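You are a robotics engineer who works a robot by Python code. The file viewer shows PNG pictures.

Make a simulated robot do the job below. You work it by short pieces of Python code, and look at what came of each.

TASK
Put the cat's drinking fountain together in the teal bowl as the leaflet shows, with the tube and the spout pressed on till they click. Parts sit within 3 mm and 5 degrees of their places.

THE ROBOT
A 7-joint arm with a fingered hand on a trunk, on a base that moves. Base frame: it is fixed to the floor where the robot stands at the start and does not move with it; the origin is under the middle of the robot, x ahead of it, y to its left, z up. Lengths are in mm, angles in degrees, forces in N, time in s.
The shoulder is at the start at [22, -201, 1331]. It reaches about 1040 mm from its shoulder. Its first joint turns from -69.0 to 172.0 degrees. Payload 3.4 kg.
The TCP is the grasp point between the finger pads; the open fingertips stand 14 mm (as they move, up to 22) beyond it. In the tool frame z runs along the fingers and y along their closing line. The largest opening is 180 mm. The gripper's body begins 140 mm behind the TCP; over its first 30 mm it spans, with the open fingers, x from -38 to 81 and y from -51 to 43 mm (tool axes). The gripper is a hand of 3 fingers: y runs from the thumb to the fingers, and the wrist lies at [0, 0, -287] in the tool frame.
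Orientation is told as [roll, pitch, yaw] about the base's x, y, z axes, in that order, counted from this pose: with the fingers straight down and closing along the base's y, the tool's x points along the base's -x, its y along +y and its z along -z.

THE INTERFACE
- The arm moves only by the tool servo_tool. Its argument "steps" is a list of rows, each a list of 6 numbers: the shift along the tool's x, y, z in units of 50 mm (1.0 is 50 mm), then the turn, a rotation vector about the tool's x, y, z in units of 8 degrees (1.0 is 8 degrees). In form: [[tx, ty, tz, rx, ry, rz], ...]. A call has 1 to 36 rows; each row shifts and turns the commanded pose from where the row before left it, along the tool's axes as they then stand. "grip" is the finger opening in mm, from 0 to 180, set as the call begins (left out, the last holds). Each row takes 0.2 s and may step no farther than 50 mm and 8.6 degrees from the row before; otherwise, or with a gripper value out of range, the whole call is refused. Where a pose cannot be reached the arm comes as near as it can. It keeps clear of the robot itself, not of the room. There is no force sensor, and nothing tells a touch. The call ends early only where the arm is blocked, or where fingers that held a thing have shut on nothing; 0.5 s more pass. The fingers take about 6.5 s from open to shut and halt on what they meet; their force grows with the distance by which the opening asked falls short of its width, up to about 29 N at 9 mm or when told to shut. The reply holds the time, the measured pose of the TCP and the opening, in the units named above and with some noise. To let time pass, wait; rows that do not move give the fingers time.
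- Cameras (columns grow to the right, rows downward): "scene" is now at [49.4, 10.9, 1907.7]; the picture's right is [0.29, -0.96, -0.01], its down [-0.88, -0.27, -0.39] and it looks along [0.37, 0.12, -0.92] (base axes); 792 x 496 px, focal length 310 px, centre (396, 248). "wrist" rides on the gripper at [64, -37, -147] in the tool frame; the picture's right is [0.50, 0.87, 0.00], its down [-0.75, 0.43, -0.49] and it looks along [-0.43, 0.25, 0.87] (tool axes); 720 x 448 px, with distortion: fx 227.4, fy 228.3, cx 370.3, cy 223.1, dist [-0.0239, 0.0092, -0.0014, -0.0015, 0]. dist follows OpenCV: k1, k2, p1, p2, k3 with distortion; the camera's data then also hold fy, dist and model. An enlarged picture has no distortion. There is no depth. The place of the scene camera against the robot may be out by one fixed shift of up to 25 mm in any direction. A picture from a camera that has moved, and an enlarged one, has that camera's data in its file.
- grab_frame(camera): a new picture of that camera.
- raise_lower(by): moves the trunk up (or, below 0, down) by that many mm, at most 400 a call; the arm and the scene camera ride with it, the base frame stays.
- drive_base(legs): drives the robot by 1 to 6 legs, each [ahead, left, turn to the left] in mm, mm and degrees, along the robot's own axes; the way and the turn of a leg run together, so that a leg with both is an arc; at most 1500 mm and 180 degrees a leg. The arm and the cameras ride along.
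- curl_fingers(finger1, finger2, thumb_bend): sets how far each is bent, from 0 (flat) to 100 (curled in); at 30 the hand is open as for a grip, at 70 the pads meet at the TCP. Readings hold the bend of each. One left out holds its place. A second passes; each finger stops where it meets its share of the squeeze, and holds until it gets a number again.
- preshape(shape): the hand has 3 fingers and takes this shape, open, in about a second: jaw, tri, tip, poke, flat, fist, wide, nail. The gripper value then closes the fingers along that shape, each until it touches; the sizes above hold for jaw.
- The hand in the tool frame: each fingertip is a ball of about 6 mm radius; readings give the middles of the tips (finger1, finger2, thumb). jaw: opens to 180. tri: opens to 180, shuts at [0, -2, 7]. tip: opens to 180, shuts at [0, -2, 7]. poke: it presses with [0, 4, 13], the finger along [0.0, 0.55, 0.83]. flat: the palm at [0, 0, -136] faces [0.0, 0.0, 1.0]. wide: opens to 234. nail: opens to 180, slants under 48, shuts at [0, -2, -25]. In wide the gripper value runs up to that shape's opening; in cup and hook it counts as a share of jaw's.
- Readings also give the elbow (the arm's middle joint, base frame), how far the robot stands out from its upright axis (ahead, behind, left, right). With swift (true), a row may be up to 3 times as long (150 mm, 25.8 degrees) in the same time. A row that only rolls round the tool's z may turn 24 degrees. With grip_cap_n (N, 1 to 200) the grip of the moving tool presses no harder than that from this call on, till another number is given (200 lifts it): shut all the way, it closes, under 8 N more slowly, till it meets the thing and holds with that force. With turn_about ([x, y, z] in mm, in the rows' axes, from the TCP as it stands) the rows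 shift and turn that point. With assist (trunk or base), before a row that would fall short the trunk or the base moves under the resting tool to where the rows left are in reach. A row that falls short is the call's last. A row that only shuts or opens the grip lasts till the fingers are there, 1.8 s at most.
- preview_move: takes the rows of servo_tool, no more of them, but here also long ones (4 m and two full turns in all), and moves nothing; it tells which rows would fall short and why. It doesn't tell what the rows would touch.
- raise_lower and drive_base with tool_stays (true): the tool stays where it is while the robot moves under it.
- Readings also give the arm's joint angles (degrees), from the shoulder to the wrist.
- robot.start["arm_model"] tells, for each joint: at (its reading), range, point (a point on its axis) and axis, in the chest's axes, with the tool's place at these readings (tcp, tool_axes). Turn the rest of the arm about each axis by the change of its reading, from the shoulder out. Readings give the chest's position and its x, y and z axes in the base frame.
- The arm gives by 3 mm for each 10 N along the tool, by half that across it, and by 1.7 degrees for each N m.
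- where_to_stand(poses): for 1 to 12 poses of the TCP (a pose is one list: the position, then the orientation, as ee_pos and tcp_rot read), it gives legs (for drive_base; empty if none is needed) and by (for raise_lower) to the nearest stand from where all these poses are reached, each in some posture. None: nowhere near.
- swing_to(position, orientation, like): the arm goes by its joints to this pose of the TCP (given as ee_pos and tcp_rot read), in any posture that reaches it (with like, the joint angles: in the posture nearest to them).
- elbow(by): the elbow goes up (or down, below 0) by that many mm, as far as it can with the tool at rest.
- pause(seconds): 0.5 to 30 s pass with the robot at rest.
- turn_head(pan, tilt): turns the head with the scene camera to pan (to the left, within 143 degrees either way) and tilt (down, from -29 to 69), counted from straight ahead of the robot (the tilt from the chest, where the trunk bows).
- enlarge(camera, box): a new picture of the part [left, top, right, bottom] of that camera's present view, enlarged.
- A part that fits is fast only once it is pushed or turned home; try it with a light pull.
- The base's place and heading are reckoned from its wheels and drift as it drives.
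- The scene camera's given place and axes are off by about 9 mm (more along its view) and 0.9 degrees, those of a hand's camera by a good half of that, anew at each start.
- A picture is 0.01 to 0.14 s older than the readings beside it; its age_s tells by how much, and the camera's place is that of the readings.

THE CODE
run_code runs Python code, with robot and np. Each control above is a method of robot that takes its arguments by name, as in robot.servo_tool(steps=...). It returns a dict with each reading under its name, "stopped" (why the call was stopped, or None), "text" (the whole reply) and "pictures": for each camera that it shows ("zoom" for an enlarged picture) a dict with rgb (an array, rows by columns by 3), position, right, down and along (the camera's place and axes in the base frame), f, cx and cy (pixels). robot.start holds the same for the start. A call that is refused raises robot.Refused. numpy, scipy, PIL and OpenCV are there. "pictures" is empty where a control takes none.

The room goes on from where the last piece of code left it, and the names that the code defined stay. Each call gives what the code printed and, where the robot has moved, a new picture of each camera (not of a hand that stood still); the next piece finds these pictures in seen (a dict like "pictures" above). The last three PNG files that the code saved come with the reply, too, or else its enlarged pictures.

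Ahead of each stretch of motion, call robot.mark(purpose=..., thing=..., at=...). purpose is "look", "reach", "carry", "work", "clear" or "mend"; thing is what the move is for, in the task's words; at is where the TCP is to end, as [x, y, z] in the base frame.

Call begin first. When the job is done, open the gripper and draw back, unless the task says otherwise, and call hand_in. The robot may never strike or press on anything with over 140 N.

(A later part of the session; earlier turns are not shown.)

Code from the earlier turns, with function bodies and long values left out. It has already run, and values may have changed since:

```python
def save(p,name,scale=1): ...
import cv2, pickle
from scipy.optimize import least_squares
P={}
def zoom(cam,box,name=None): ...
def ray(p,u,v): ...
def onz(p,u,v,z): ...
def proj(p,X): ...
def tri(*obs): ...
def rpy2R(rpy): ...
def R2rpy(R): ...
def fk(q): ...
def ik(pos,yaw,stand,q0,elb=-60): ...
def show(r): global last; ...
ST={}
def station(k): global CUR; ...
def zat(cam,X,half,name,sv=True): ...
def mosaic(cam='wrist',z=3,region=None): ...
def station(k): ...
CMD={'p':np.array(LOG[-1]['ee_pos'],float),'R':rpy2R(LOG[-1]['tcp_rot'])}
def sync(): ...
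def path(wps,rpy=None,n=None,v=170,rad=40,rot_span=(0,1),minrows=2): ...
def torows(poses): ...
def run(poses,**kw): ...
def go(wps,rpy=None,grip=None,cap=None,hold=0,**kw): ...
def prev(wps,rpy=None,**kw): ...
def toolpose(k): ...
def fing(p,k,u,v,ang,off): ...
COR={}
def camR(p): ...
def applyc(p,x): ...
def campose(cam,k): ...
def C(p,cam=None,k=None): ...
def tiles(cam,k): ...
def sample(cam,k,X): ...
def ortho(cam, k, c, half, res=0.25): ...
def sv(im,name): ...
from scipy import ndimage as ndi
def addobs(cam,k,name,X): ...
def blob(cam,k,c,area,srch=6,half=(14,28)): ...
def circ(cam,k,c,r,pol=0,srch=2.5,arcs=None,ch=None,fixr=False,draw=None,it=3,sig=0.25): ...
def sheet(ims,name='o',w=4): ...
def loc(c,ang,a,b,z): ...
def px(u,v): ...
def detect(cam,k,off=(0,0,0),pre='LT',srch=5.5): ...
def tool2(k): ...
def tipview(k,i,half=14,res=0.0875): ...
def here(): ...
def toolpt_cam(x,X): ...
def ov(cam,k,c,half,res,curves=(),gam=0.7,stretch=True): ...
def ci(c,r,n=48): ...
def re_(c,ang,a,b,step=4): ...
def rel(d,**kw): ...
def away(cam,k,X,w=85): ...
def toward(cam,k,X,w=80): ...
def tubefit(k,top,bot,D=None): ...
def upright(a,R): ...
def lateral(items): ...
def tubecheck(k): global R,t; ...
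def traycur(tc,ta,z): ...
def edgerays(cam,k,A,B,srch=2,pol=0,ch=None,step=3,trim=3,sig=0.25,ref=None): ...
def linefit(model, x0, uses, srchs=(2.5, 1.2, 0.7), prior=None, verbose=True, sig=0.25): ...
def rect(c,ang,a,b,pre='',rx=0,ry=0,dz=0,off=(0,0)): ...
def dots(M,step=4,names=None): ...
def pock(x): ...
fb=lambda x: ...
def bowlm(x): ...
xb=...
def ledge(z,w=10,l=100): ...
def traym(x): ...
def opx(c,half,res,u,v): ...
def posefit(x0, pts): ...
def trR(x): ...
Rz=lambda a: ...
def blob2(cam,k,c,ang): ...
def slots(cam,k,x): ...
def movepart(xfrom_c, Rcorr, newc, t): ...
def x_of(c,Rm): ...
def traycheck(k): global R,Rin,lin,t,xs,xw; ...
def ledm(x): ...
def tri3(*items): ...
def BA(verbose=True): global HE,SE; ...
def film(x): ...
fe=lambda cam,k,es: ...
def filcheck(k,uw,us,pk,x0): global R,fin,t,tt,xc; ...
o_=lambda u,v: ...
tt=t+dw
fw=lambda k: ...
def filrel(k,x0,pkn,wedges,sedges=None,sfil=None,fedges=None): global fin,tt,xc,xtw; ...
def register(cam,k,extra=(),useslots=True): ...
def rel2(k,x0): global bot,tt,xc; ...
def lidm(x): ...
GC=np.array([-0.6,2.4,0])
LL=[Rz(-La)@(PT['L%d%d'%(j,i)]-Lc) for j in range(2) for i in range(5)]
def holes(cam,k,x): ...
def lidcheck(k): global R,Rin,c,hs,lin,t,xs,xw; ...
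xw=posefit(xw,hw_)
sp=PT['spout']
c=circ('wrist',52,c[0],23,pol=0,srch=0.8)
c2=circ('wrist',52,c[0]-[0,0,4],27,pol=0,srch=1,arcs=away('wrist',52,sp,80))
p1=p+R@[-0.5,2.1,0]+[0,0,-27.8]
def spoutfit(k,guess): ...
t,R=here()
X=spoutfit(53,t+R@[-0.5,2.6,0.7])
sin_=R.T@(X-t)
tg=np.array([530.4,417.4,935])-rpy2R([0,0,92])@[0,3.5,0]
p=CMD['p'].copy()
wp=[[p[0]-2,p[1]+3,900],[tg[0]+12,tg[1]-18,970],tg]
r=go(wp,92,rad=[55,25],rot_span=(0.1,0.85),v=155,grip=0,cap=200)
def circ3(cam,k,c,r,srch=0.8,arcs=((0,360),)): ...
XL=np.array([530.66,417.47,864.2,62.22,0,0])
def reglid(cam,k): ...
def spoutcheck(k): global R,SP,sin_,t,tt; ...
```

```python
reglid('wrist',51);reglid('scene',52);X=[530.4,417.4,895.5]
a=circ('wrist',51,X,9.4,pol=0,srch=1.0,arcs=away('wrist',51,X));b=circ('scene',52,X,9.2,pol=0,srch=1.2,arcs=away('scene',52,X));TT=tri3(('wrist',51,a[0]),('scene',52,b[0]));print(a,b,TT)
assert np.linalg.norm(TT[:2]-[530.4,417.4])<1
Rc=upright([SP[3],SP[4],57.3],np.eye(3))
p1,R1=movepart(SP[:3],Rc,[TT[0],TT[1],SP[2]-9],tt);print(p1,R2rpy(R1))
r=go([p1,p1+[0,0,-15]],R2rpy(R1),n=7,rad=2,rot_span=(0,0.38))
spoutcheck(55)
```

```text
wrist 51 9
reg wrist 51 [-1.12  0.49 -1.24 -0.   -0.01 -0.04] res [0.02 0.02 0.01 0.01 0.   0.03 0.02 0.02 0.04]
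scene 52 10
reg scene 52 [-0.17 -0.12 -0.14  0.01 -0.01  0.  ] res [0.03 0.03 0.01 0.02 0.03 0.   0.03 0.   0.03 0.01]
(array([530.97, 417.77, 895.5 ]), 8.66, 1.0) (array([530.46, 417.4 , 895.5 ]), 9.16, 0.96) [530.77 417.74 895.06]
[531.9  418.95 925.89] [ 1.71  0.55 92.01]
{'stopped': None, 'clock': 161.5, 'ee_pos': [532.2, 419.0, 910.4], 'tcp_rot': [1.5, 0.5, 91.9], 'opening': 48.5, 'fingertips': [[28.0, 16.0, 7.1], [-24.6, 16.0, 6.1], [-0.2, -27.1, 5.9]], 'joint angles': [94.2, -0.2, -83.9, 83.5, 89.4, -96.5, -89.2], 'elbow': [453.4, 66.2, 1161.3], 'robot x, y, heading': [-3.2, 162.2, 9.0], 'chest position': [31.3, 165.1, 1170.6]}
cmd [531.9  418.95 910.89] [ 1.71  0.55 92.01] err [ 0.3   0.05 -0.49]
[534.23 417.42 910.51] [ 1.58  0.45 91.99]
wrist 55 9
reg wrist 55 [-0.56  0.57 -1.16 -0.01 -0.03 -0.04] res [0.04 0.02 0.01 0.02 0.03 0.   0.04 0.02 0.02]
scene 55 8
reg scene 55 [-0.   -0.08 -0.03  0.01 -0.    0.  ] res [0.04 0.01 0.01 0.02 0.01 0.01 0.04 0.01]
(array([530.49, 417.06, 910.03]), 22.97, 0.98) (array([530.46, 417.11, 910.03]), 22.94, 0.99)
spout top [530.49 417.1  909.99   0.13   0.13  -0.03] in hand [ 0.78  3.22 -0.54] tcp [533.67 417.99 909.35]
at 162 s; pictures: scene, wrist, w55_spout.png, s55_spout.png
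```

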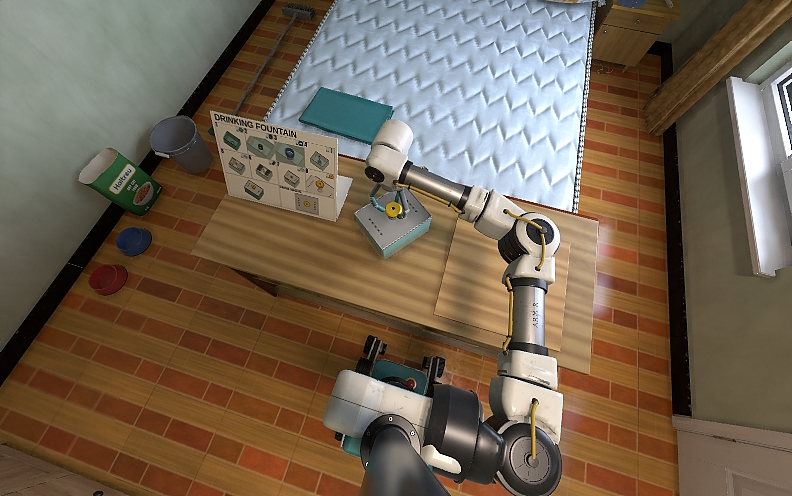

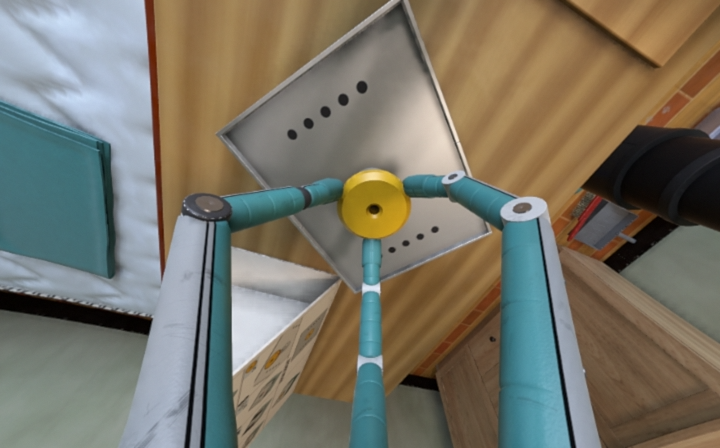

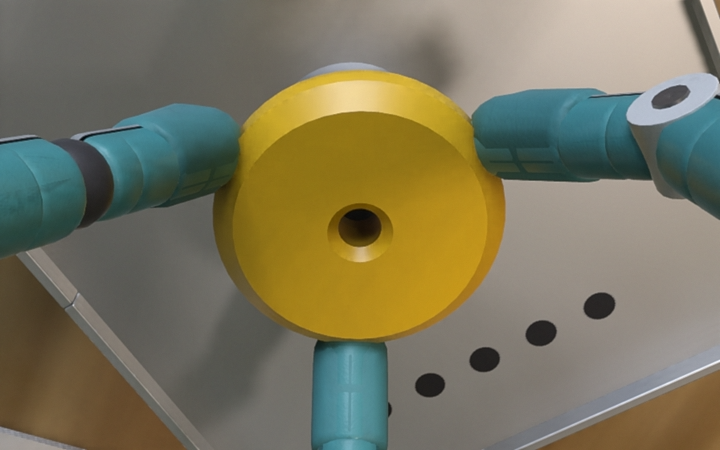

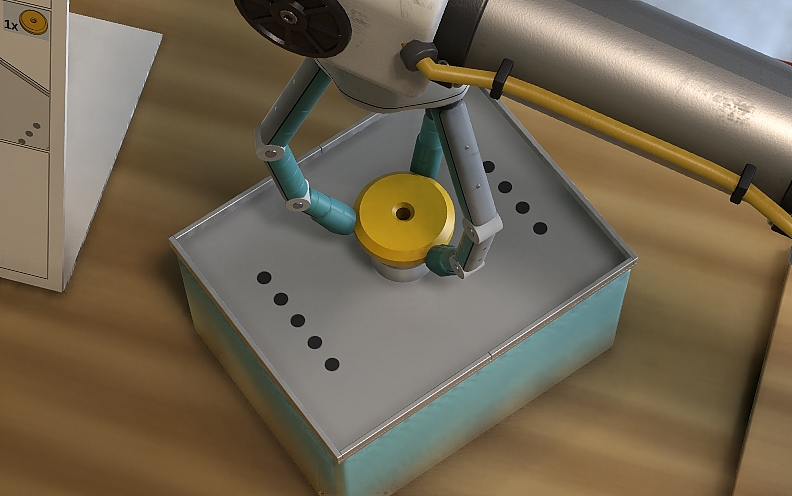

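```python
robot.mark(purpose='work',thing='spout',at=[532,419,905])
p=CMD['p'].copy()
r=go([p+[0.15,0.3,-10]],n=5,hold=1)
spoutcheck(56)
```

```text
{'stopped': None, 'clock': 163.0, 'ee_pos': [533.0, 419.2, 905.4], 'tcp_rot': [1.4, 0.4, 91.9], 'opening': 48.8, 'fingertips': [[27.1, 16.0, 6.7], [-24.9, 16.2, 6.4], [-0.2, -27.1, 5.9]], 'joint angles': [93.8, -0.4, -84.0, 82.9, 88.9, -96.2, -89.6], 'elbow': [453.4, 67.4, 1161.5], 'robot x, y, heading': [-3.2, 162.1, 9.0], 'chest position': [30.1, 165.8, 1171.2]}
cmd [532.05 419.25 900.89] [ 1.71  0.55 92.01] err [ 0.95 -0.05  4.51]
[534.72 418.53 906.9 ] [ 1.31  0.38 91.98]
wrist 56 9
reg wrist 56 [-0.17  0.43 -0.87  0.    0.02 -0.06] res [0.01 0.01 0.01 0.01 0.02 0.01 0.03 0.01 0.03]
scene 56 8
reg scene 56 [-0.12 -0.04  0.05  0.   -0.01 -0.  ] res [0.01 0.   0.01 0.02 0.03 0.01 0.02 0.01]
(array([530.95, 418.74, 906.65]), 23.18, 0.97) (array([532.08, 418.52, 906.65]), 22.99, 1.0)
spout top [531.38 418.18 908.     0.19   0.19  -0.03] in hand [ 0.69  3.24 -1.9 ] tcp [534.55 418.96 906.03]
at 163 s; pictures: scene, wrist, w56_spout.png, s56_spout.png
```

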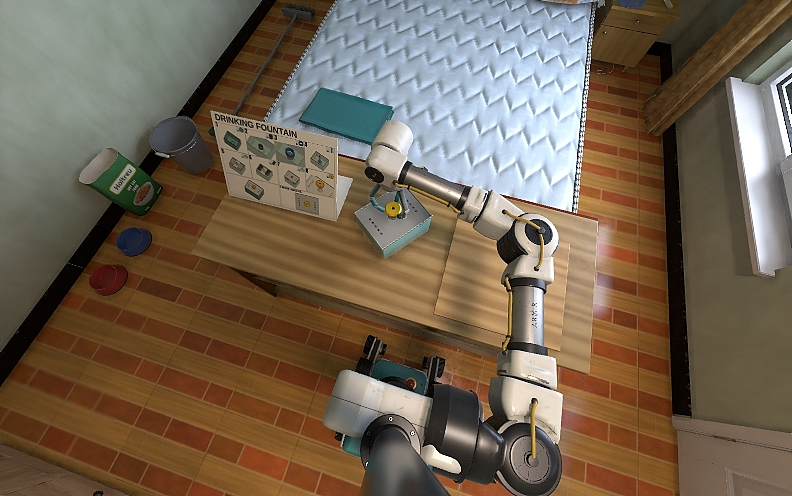

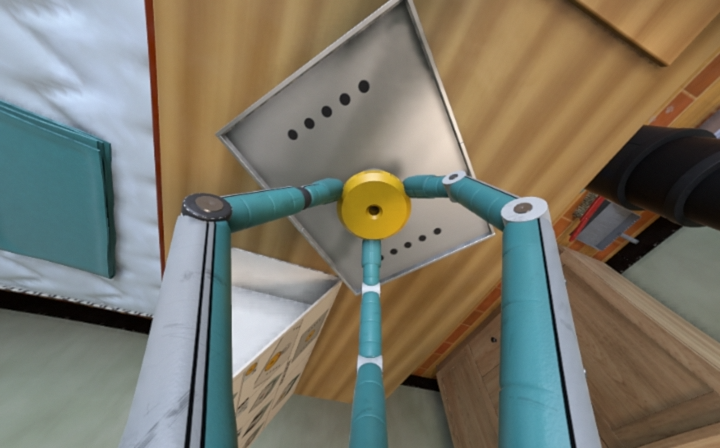

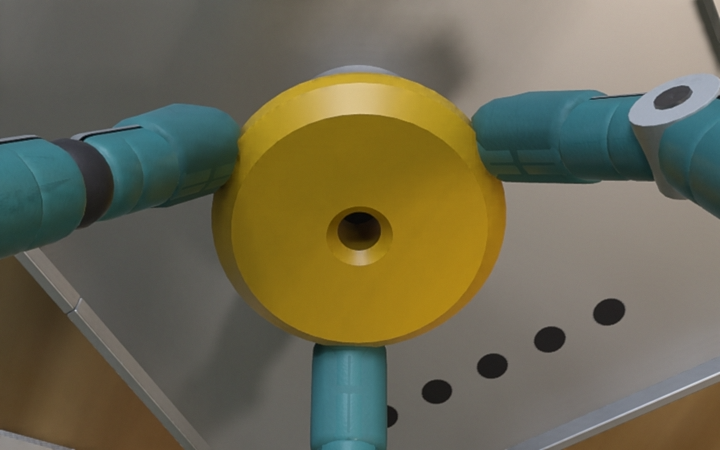

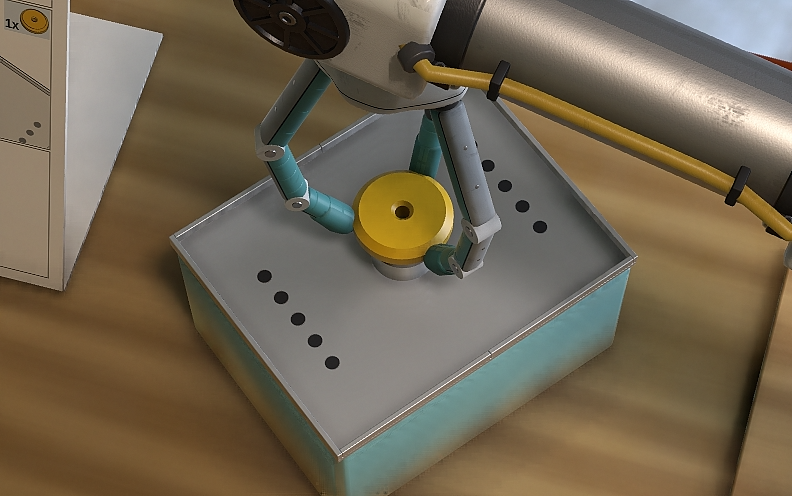

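```python
import inspect
print(CMD)
z=robot.enlarge(camera='wrist',box=[250,130,490,330])
```

```text
{'p': array([532.05, 419.25, 900.89]), 'R': array([[ 0.04, -1.  , -0.03],
       [-1.  , -0.03, -0.01],
       [ 0.01,  0.03, -1.  ]])}
at 163 s; pictures: 1029_zoom.png
```

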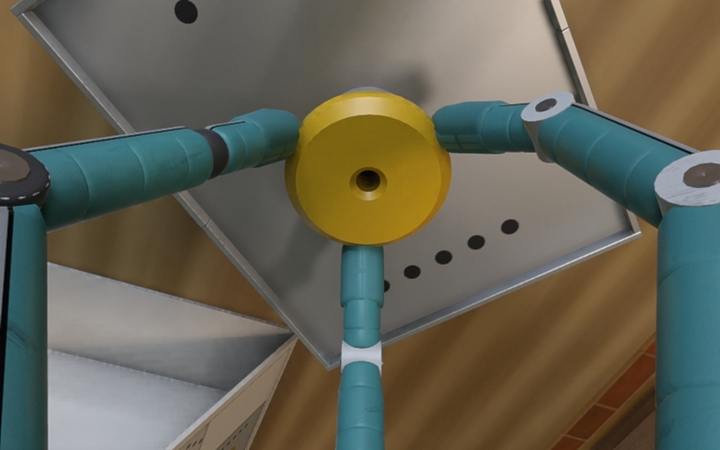

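```python
print(CUR)
zat('scene',[531,418,895],45,'spoutb')
zat('wrist',[531,418,900],38,'spoutb')
print([k for k in P.keys()])
```

```text
56
['s_bowl', 's_tray', 's_parts', 'w0', 'w0a', 'w0b', 'w0c', 's_lid', 's_pump', 's_ring', 's0', 's_base', 's_hand', 'w_base', 'w0f1', 'w0f2', 'w0f3', 'w1', 's1', 'w1_lid', 'w1_tray', 'w1_pump', 'w1_ff', 'w1_bowl', 'w1_ring', 'w1_nf', 'w1_tube', 's1_bowl', 's1_tray', 's1_lid', 's1_ring', 's1_ff', 'w2', 's2', 'w2_lid', 'w2_tray', 'w2_pump', 'w2_ff', 'w2_bowl', 'w2_ring', 'w2_nf', 'w2_tube', 'w2_spout', 's2_bowl', 's2_tray', 's2_lid', 's2_ring', 's2_ff', 's2_tube', 's2_hand', 'w3', 's3', 'w3_pump', 'w3_bowl', 's3_hand', 'w3f1', 'w3f3', 'w3f2', 'w3_tip0', 'w3_tip1', 'w3_tip2', 'w4', 's4', 'w4_pump', 'w4_spout', 'w4_ring', 'w5', 's5', 'w5_pump', 'w6', 's6', 'w6_pump', 'w6_seat', 's6_bowl', 'w6_ring', 'w7', 's7', 'w7_pump', 's7_bowl', 'w8', 's8', 'w8_pump', 's8_bowl', 'w9', 's9', 'w9_ring', 's9_bowl', 'w10', 's10', 'w10_ring', 'w11', 's11', 'w11_ring', 's11_bowl', 'w12', 's12', 'w12_ring', 's12_bowl', 'w13', 's13', 'w13_tube', 's13_bowl', 'w13_tubetop', 'w13_tubebot', 'w14', 's14', 'w14_tube', 'w14_tubetop', 'w14_tubebot', 'w15', 's15', 'w15_tube', 'w15_tubetop', 'w15_tubebot', 's15_tube', 'w16', 's16', 'w16_tube', 'w16_tubetop', 'w16_tubebot', 's16_tube', 'w17', 's17', 'w17_tube', 'w17_tubetop', 'w17_tubebot', 's17_tube', 'w18', 's18', 'w18_tube', 'w18_tubetop', 'w18_tubebot', 's18_tube', 'w19', 's19', 'w19_tube', 'w19_tubetop', 'w19_tubebot', 's19_tube', 'w20', 's20', 'w20_tube', 's20_tube', 'w21', 's21', 'w21_hub', 's21_bowl', 's21_tube', 'w21_spout', 'w22', 's22', 'w22_hub', 'w23', 's23', 'w23_hub', 's23_bowl', 'w23_hub2', 'w24', 's24', 'w24_hub', 's24_bowl', 'w25', 's25', 'w25_hub', 's25_bowl', 'w26', 's26', 'w26_nf', 's26_bowl', 's26_ff',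 'w26_ff', 'w26_spout', 'w27', 's27', 'w27_nf', 's27_nf', 'w28', 's28', 'w28_nf', 's28_nf', 'w29', 's29', 'w29_nf', 's29_bowl', 'w30', 's30', 'w30_nf', 'w30_tr', 's30_bowl', 'w31', 's31', 'w31_nf', 's31_bowl', 'w32', 's32', 's32_bowl', 'w32_f1', 'w32_f2', 's32_f1', 's32_f2', 'w33', 's33', 'w33_ff', 's33_bowl', 's33_ff', 'w33_spout', 'w34', 's34', 'w34_ff', 'w35', 's35', 'w35_ff', 'w36', 's36', 'w36_nf', 's36_bowl', 'w37', 's37', 'w37_nf', 's37_bowl', 'w38', 's38', 'w38_nf', 's38_bowl', 'w39', 's39', 'w39_nf', 'w39_f1', 'w39_f2', 's39_bowl', 'w40', 's40', 'w40_nf', 's40_bowl', 's40_ff', 's40_spout', 's40_lid', 'w41', 's41', 'w41_ff', 's41_bowl', 's41_ff', 'w41_spout', 'w42', 's42', 'w42_ff', 'w43', 's43', 'w43_nf', 's43_bowl', 's43_lid', 'w44', 's44', 'w44_nf', 's44_bowl', 'w45', 's45', 'w45_nf', 's45_bowl', 'w46', 's46', 'w46_hub', 's46_bowl', 's46_tube', 'w47', 's47', 'w47_hub', 'w48', 's48', 'w48_hub', 's48_bowl', 's48_spout', 'w49', 's49', 'w49_hub', 's49_bowl', 's49_spout', 'w50', 's50', 'w50_hub', 's50_bowl', 's50_spout', 's50_edge', 'w51', 's51', 'w51_hub', 's51_bowl', 'w52', 's52', 'w52_spout', 's52_bowl', 's52_tube', 'w53', 's53', 'w53_spout', 's53_spout', 'w54', 's54', 'w54_spout', 's54_spout', 's54_bowl', 'w55', 's55', 'w55_spout', 's55_spout', 's55_bowl', 'w56', 's56', 'w56_spout', 's56_spout', 's56_bowl', 's56_spoutb', 'w56_spoutb']
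at 163 s; pictures: s56_spoutb.png, w56_spoutb.png
```

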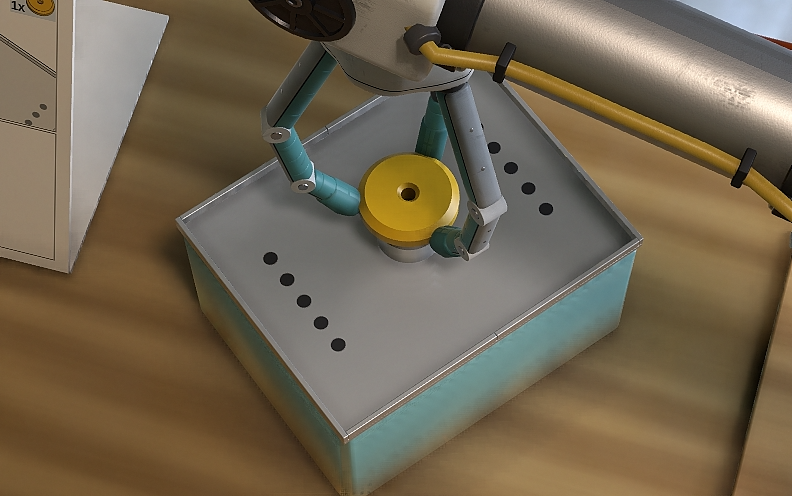

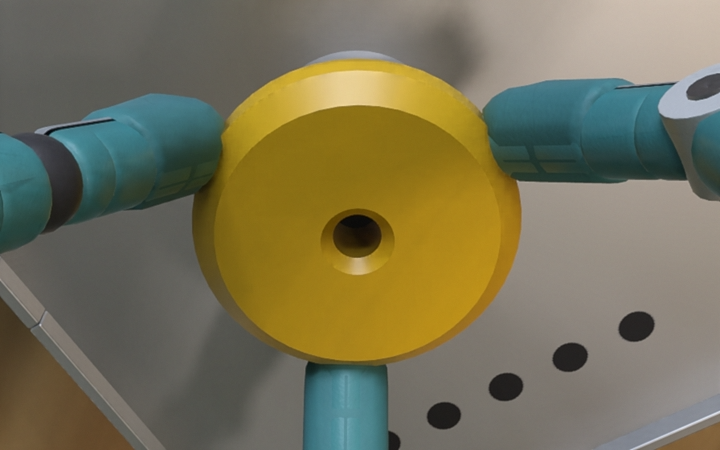

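```python
p=robot.grab_frame(camera='scene')['pictures']['scene'];save(p,'sc_now.png')
import os
print([f for f in os.listdir('.') if 'leaf' in f.lower() or 'spout' in f.lower()])
print(os.getcwd())
```

```text
['s54_spout.png', 'leaf.png', 's53_spout.png', 's56_spoutb.png', 'w52_spout.png', 'w55_spout.png', 'w4_spout.png', 'w56_spoutb.png', 'w53_spout.png', 'w56_spout.png', 'w54_spout.png', 's56_spout.png', 's55_spout.png']
/workdir/runs/start0
at 163 s; pictures: sc_now.png
```

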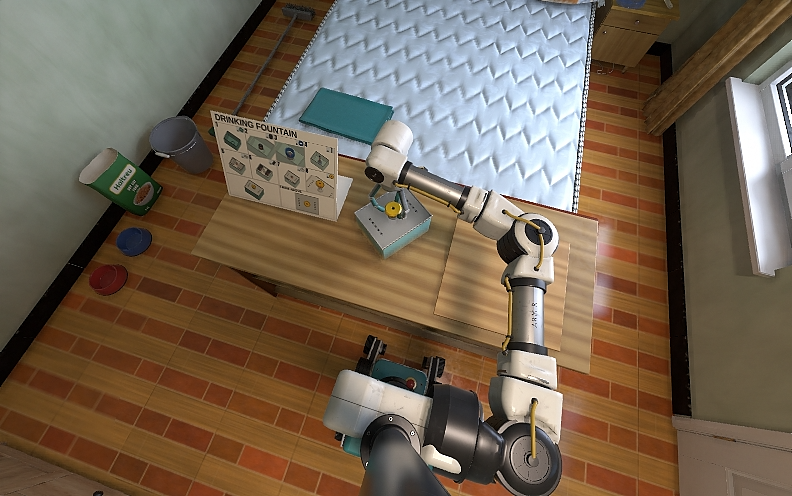

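```python
q=robot.enlarge(camera='scene',box=[215,135,355,223])['pictures']['zoom'];save(q,'leaf2.png')
q=robot.enlarge(camera='scene',box=[285,160,349,200])['pictures']['zoom'];save(q,'leaf3.png')
q=robot.enlarge(camera='scene',box=[222,168,286,208])['pictures']['zoom'];save(q,'leaf4.png')
```

```text
at 163 s; pictures: leaf2.png, leaf3.png, leaf4.png
```

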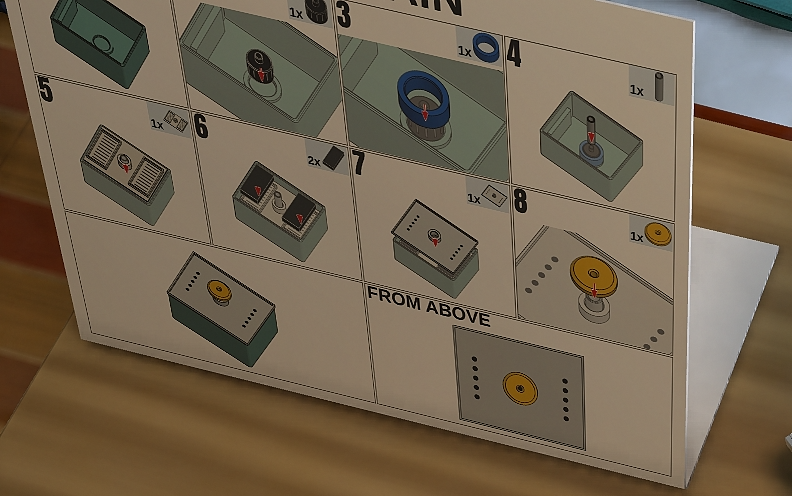

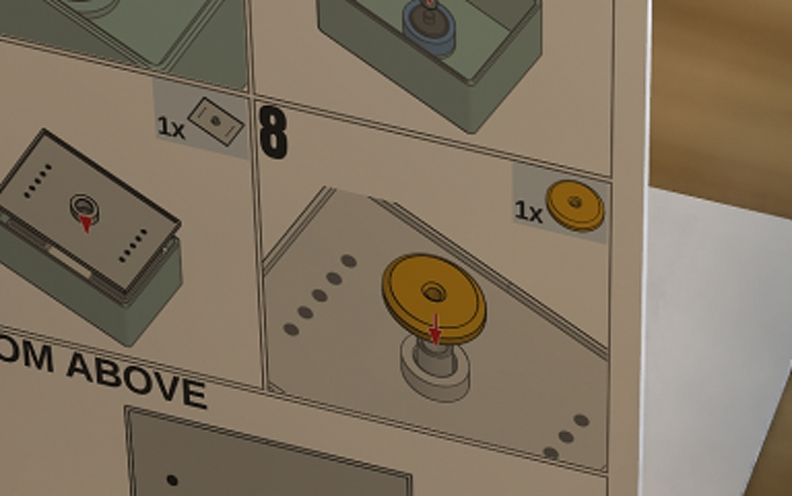

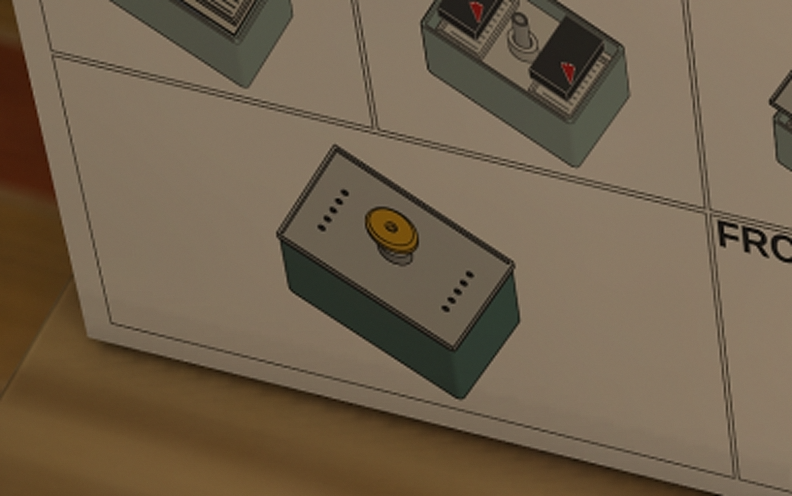

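```python
print(holes); print(XL); print(xb)
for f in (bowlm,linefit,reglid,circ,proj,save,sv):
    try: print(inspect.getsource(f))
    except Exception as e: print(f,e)
q=robot.enlarge(camera='scene',box=[238,177,272,199])['pictures']['zoom'];save(q,'leaf5.png');LF=q
```

```text
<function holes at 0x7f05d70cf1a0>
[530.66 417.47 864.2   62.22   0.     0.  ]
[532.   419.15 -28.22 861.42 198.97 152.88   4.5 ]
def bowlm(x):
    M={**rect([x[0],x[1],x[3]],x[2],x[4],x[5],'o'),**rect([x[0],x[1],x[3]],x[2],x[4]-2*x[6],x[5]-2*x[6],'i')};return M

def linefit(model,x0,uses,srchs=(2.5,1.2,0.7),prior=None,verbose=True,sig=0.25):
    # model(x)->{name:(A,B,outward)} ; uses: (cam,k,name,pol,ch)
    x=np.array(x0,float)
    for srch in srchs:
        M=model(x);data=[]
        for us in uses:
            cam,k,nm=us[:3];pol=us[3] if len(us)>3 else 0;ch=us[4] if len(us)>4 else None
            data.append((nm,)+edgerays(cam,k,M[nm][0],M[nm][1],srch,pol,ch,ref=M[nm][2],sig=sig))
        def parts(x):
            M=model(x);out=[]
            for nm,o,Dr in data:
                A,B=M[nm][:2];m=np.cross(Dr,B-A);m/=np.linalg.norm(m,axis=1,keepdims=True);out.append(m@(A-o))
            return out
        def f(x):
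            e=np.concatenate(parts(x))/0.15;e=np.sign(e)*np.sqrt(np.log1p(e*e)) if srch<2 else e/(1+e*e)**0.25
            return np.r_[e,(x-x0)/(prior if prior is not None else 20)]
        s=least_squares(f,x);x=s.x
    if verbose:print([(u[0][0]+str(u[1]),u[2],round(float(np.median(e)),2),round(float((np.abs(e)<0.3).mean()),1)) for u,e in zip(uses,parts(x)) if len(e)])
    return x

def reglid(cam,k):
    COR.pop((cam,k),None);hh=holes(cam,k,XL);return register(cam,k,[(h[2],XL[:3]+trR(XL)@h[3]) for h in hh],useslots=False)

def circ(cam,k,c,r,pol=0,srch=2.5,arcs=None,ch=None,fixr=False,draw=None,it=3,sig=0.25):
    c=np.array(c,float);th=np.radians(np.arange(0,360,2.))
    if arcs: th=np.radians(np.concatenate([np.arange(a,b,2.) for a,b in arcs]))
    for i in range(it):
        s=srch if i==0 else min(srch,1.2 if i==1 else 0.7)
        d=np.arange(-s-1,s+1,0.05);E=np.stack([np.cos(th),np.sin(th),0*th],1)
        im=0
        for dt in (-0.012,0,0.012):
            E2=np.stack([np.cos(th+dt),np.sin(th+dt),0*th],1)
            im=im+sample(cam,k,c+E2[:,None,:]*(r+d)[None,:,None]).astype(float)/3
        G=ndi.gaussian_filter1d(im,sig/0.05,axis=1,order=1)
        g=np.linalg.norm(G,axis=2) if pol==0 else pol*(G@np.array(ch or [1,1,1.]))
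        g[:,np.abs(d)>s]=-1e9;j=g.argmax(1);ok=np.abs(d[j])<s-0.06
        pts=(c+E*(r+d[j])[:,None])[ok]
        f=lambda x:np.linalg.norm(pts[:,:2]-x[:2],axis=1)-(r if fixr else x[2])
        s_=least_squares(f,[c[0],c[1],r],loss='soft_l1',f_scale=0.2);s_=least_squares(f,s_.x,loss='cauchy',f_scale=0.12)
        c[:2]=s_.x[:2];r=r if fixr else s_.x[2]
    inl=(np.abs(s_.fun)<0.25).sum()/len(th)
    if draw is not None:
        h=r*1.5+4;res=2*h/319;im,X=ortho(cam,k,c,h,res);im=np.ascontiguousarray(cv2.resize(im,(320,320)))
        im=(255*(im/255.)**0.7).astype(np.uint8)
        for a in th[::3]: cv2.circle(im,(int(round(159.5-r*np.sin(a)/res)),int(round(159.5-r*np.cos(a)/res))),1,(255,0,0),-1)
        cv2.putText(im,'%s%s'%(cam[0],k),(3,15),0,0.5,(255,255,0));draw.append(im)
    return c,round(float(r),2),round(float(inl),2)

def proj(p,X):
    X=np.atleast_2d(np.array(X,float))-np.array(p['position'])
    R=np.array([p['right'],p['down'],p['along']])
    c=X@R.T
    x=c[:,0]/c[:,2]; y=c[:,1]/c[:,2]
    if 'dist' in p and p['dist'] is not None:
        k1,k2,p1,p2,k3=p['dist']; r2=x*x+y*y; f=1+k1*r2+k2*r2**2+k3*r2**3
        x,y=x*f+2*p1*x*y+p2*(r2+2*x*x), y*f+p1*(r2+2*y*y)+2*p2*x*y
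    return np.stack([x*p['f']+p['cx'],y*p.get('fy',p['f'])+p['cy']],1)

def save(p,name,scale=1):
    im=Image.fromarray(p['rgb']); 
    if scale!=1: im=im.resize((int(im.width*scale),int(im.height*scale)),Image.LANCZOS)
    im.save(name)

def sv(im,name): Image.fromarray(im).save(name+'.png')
at 163 s; pictures: leaf5.png
```

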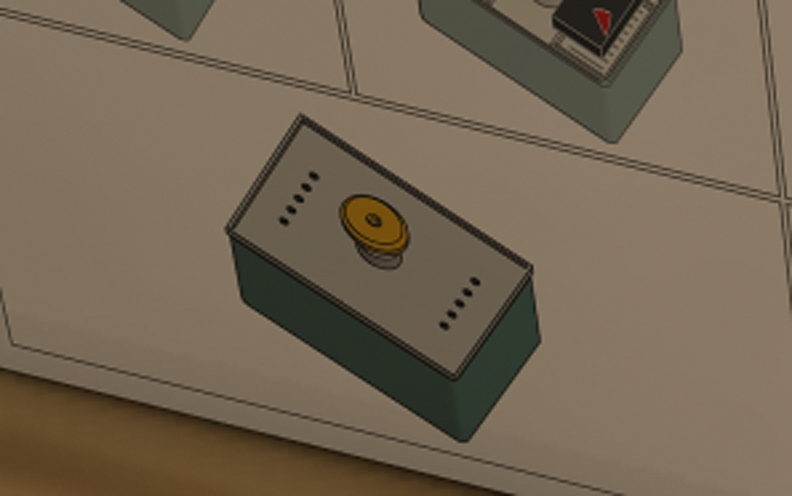

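```python
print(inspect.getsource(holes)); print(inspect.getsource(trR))
def avgzoom(cam,box,n=6):
    qs=[robot.enlarge(camera=cam,box=box)['pictures']['zoom'] for i in range(n)]
    q=dict(qs[0]);q['rgb']=np.mean([a['rgb'].astype(float) for a in qs],0);return q
LF=avgzoom('scene',[222,168,288,209],4)
im=LF['rgb'][120:420,240:540];im=np.clip(im*1.7,0,255).astype(np.uint8)
sv(cv2.resize(im,None,fx=4,fy=4,interpolation=cv2.INTER_CUBIC),'leaf6')
print({k:v for k,v in LF.items() if k!='rgb'})
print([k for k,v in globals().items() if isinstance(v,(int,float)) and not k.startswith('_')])
```

```text
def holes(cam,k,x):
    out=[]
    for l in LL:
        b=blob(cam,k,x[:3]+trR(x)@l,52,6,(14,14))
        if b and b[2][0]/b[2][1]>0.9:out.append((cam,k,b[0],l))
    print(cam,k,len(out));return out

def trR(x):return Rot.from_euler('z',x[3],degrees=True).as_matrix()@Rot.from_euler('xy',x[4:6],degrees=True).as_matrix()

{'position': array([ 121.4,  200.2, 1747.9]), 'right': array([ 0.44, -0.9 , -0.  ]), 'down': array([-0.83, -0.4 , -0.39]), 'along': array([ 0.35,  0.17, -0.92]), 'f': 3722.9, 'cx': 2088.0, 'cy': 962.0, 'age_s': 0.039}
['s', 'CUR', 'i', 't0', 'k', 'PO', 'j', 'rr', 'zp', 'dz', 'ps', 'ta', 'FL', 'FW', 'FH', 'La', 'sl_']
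at 163 s; pictures: leaf6.png
```

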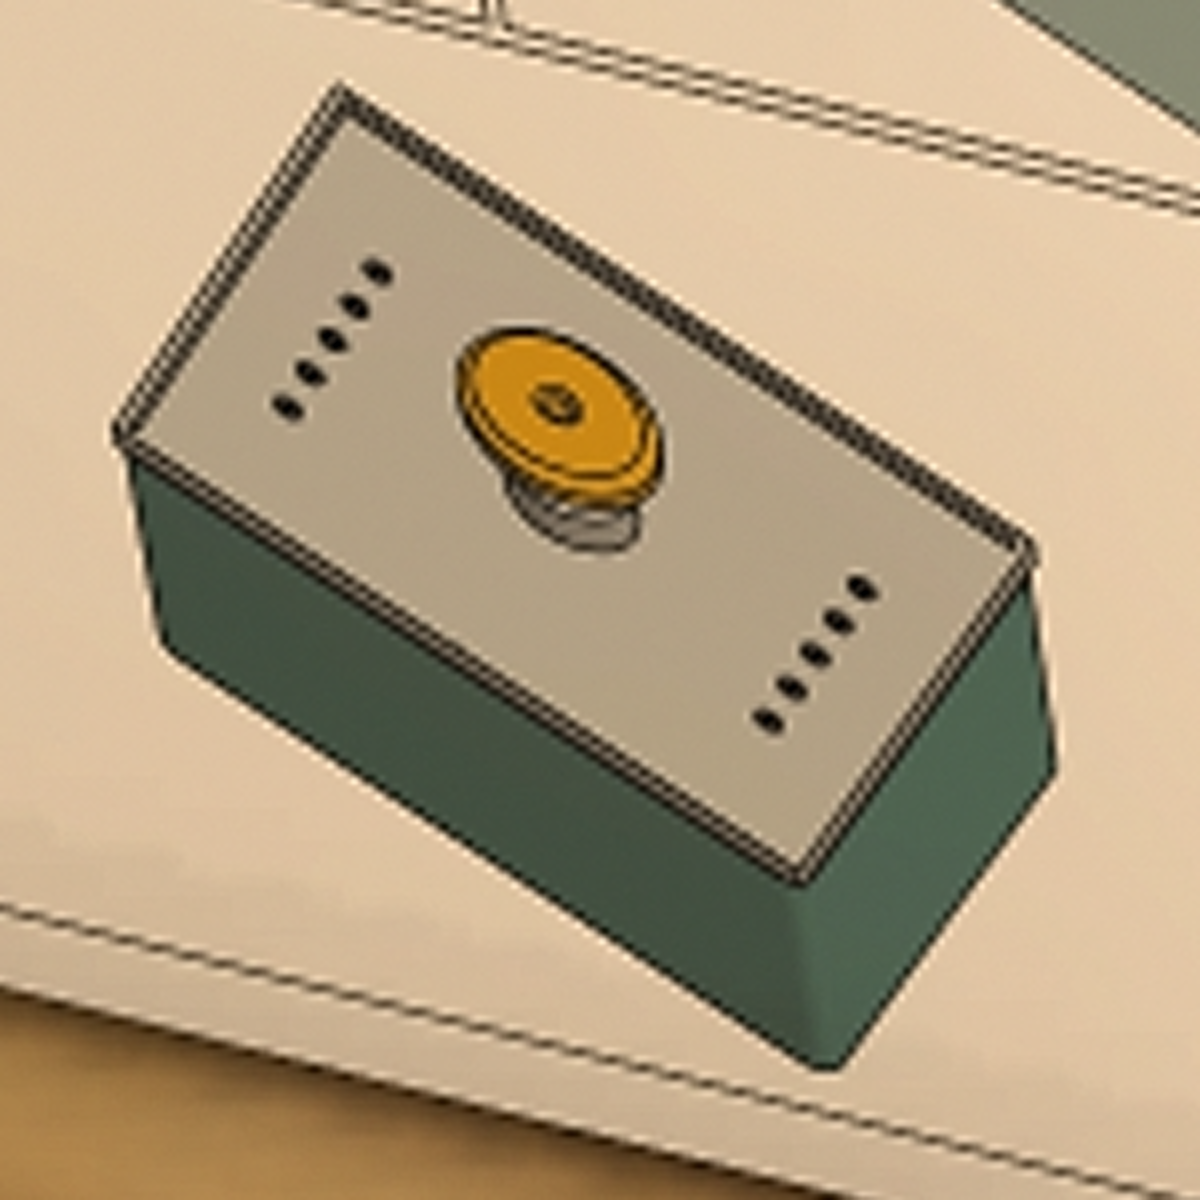

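```python
print(np.array(LL))
LW=avgzoom('scene',[215,135,355,223],2)
def ray(q,u,v):
    d=np.array(q['along'])+np.array(q['right'])*(u-q['cx'])/q['f']+np.array(q['down'])*(v-q['cy'])/q['f'];return d/np.linalg.norm(d)
def darkline(q,a,b,w=3,n=60):
    a=np.array(a,float);b=np.array(b,float);g=q['rgb'].mean(2)
    for it in range(2):
        d=(b-a)/np.linalg.norm(b-a);nn=np.array([-d[1],d[0]]);ts=np.linspace(0.05,0.95,n);ss=np.arange(-w,w+.01,.05)
        Q=a+(b-a)*ts[:,None,None]+nn*ss[None,:,None];I=ndi.map_coordinates(g,[Q[...,1],Q[...,0]],order=3);I=ndi.gaussian_filter1d(I,10,axis=1)
        o=ss[I.argmin(1)];s=least_squares(lambda x:x[0]+x[1]*ts-o,[np.median(o),0],loss='cauchy',f_scale=0.2)
        a,b=a+nn*s.x[0],b+nn*(s.x[0]+s.x[1]);w=1.5
    return a,b,np.median(np.abs(s.fun))
L_=darkline(LW,(38,78),(91,333));R_=darkline(LW,(677,74),(673,474));B_=darkline(LW,(91,333),(673,474))
print(L_,R_,B_)
LU=avgzoom('scene',[205,105,345,193],2);sv(np.clip(LU['rgb']*1.6,0,255).astype(np.uint8),'leaf7')
```

```text
[[-31.97 -69.94  -0.  ]
 [-15.98 -69.94  -0.  ]
 [  0.01 -69.94   0.  ]
 [ 15.98 -69.95   0.01]
 [ 31.97 -69.95   0.02]
 [-31.97  69.94   0.03]
 [-16.01  69.95   0.01]
 [  0.02  69.94  -0.  ]
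 [ 16.    69.94  -0.02]
 [ 31.96  69.95  -0.04]]
(array([35.23, 78.58]), array([ 91.27, 332.94]), np.float64(0.1500000000000015)) (array([675.99,  73.99]), array([670.47, 473.97]), np.float64(0.09999999999999862)) (array([ 91.18, 332.24]), array([672.42, 476.41]), np.float64(0.19999999999999862))
at 163 s; pictures: leaf7.png
```

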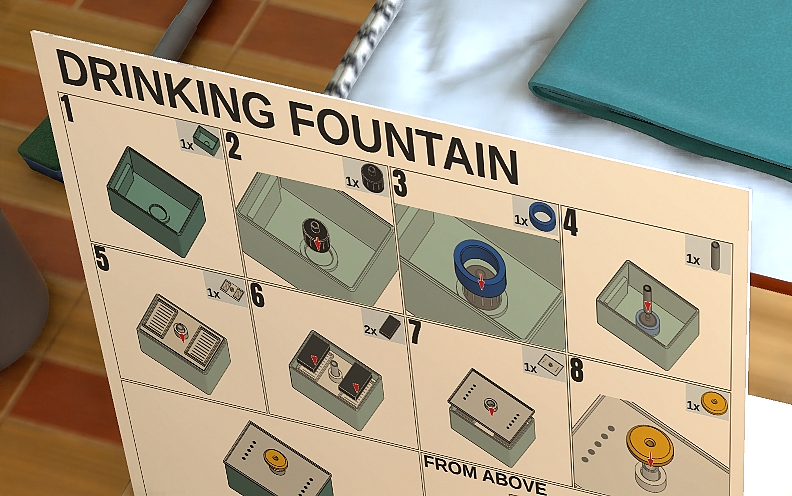

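```python
T_=darkline(LU,(59,93),(732,243));print(T_)
def pl(q,l):
    n=np.cross(ray(q,*l[0]),ray(q,*l[1]));return n/np.linalg.norm(n)
nL,nR,nB,nT=pl(LW,L_),pl(LW,R_),pl(LW,B_),pl(LU,T_)
ev=np.cross(nL,nR);ev/=np.linalg.norm(ev);ev*=-np.sign(ev[2]);eu=np.cross(nB,nT);eu/=np.linalg.norm(eu);eu*=-np.sign(eu[1]);print(eu,ev,eu@ev)
d0=np.cross(nL,nT);d0/=np.linalg.norm(d0);d0*=-np.sign(d0[2]);O_=d0*1000
def rectif(q,u0,v0,u1,v1,res):
    U,V=np.meshgrid(np.arange(u0,u1,res),np.arange(v0,v1,res));X=O_+U[...,None]*eu+V[...,None]*ev
    c=X@np.array([q['right'],q['down'],q['along']]).T
    return cv2.remap(q['rgb'].astype(np.float32),(c[...,0]/c[...,2]*q['f']+q['cx']).astype(np.float32),(c[...,1]/c[...,2]*q['f']+q['cy']).astype(np.float32),cv2.INTER_CUBIC)
def touv(q,u,v):
    return np.linalg.solve(np.c_[eu,ev,-ray(q,u,v)],-O_)[:2]
print(touv(LF,385,280),touv(LW,595,290),touv(LW,520,388))
c=touv(LF,385,280);RF=rectif(LF,c[0]-60,c[1]-55,c[0]+60,c[1]+55,0.1);sv(np.clip(RF*1.7,0,255).astype(np.uint8),'leaf8')
L8=avgzoom('scene',[285,160,351,201],4);c=touv(LW,595,290);R8=rectif(L8,c[0]-50,c[1]-55,c[0]+50,c[1]+45,0.1);sv(np.clip(R8*1.7,0,255).astype(np.uint8),'leaf9')
LA=avgzoom('scene',[275,183,341,224],4);c=touv(LW,520,388);RA=rectif(LA,c[0]-50,c[1]-45,c[0]+50,c[1]+45,0.1);sv(np.clip(RA*1.7,0,255).astype(np.uint8),'leaf10')
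```

```text
(array([59.27, 91.77]), array([731.92, 243.37]), np.float64(0.17500000000000016))
[ 0.19 -0.98 -0.01] [-0.48 -0.08 -0.87] -0.001078125111865029
[ 81.67 186.39] [291.63 118.01] [249.31 185.33]
at 163 s; pictures: leaf8.png, leaf9.png, leaf10.png
```

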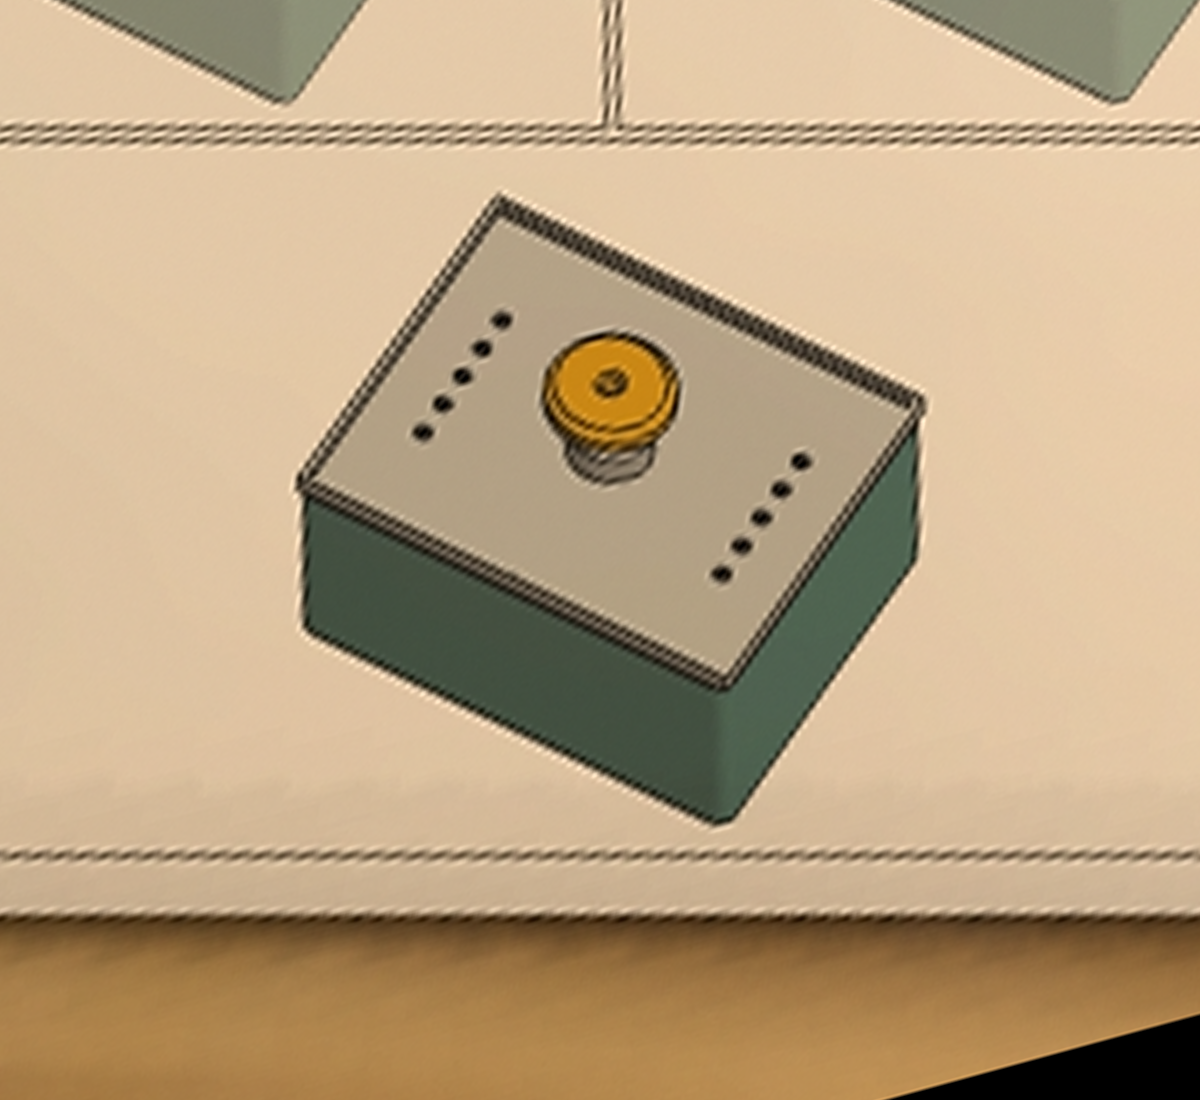

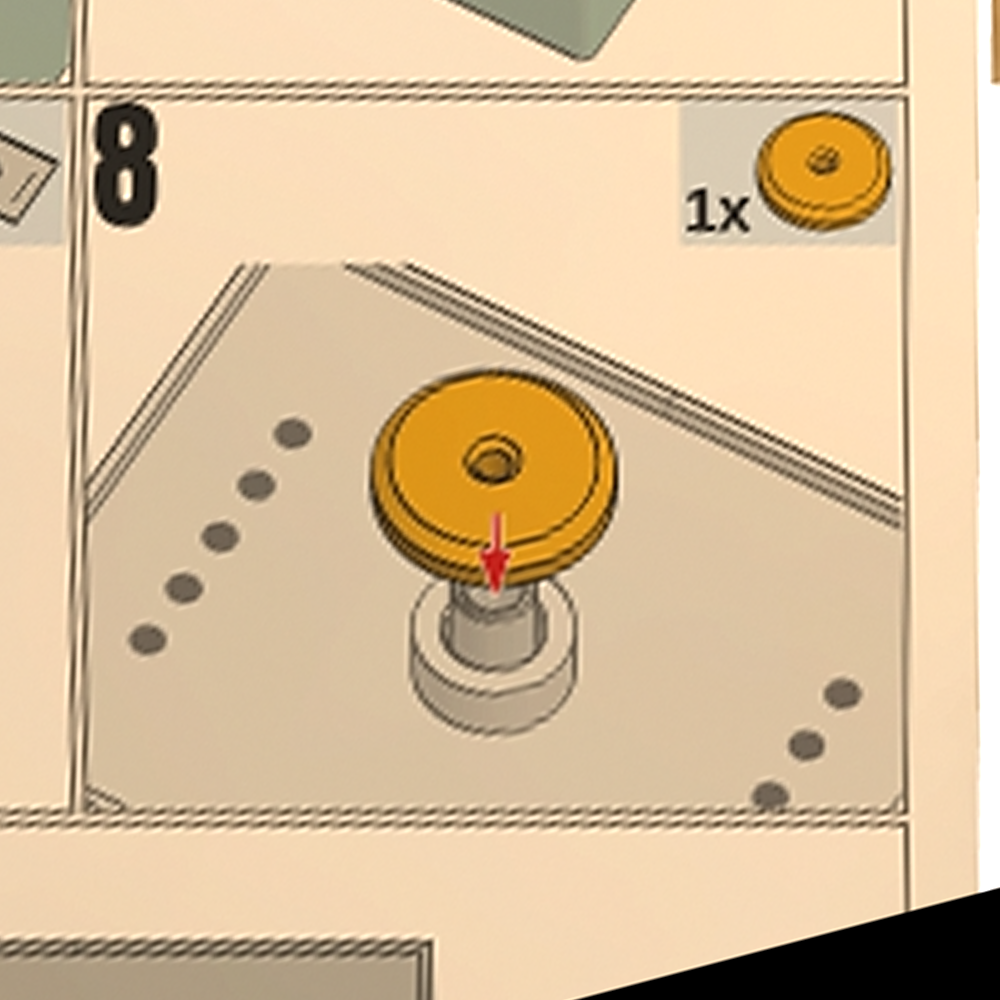

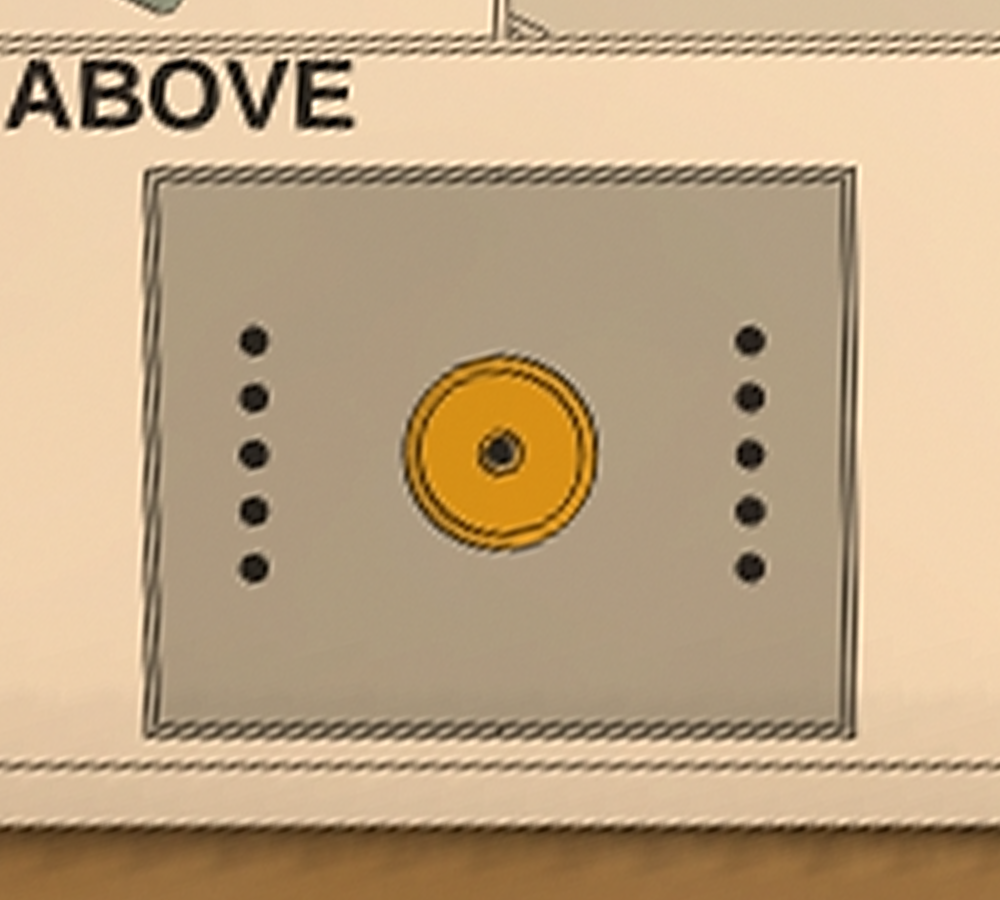

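```python
def cen(im,u,v,r=16):
    g=im.mean(2)[v-r:v+r+1,u-r:u+r+1];w=np.clip(np.median(g[0])*0.8-g,0,None);Y,X=np.mgrid[-r:r+1,-r:r+1];w=w*(X**2+Y**2<r*r);return np.array([u+(w*X).sum()/w.sum(),v+(w*Y).sum()/w.sum()])
def ell(im,c,a,b,arc=(0,360),w=4):
    g=im[...,0];th=np.radians(np.arange(*arc,2.));c=np.array(c,float);k_=0
    for it in range(3):
        Pn=np.stack([a*np.cos(th),b*np.sin(th)],1);N=np.stack([b*np.cos(th),a*np.sin(th)],1);N/=np.linalg.norm(N,axis=1,keepdims=True);ss=np.arange(-w,w+.01,.1)
        Q=c+Pn[:,None]+N[:,None]*ss[None,:,None];I=ndi.map_coordinates(g,[Q[...,1],Q[...,0]],order=1);o=ss[I.argmin(1)]
        s=least_squares(lambda x:N@x-o,[0,0],loss='soft_l1',f_scale=1.);c=c+s.x
    return c,np.median(np.abs(s.fun))
hA=np.array([cen(RA,u,v,22) for u in(254,750) for v in(341,398,454,511,568)]);sA=(hA[5:,0].mean()-hA[:5,0].mean())/139.9
cA=ell(RA,(501,452),23*sA,23*sA);print(hA.mean(0),sA,cA);off=cA[0]-hA.mean(0)
hF=np.array([cen(RF,u,v) for u,v in[(502,320),(482,348),(462,376),(443,404),(423,432),(801,461),(781,489),(761,518),(742,546),(722,574)]])
dl=(hF[5:].mean(0)-hF[:5].mean(0))/139.9;ds=(hF[[4,9]].mean(0)-hF[[0,5]].mean(0))/63.94;sF=np.hypot(dl[0],ds[0]);se=np.hypot(dl[1],ds[1])/sF;print(sF,np.degrees(np.arcsin(se)))
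cF=ell(RF,(610,383),23*sF,23*sF*se,(-10,190));cF2=ell(RF,(610,383),6*sF,6*sF*se,w=3);print(cF,cF2,hF.mean(0))
for c_ in(cF,cF2):print('spout height',(hF.mean(0)[1]+off[1]-c_[0][1])/(sF*np.cos(np.radians(55))))
u,v=proj(ST[56]['wrist'],[531.4,418.2,904])[0];print(u,v)
B56=avgzoom('wrist',[int(u)-60,int(v)-37,int(u)+60,int(v)+38],8)
def bore(q,n,c=(360,224),h=70):
    im=q['rgb'][c[1]-h:c[1]+h,c[0]-h:c[0]+h].astype(float);im=(255*np.clip(im/120,0,1)**0.6).astype(np.uint8);return cv2.resize(im,(420,420),interpolation=cv2.INTER_CUBIC)
sv(np.hstack([bore(P['w54_spout'],0),bore(P['w55_spout'],0),bore(B56,0)]),'bore')
```

```text
[501.73 454.19] 3.5464066001678924 (array([500.07, 452.76]), np.float64(0.5935353858268382))
2.466636396013014 55.18857330957289
(array([610.45, 383.31]), np.float64(0.41341930616985867)) (array([610.02, 382.63]), np.float64(2.0408141192057334)) [611.54 446.76]
spout height 43.83950070600118
spout height 44.31585770710175
374.2779894297981 210.14790090048803
at 163 s; pictures: bore.png
```

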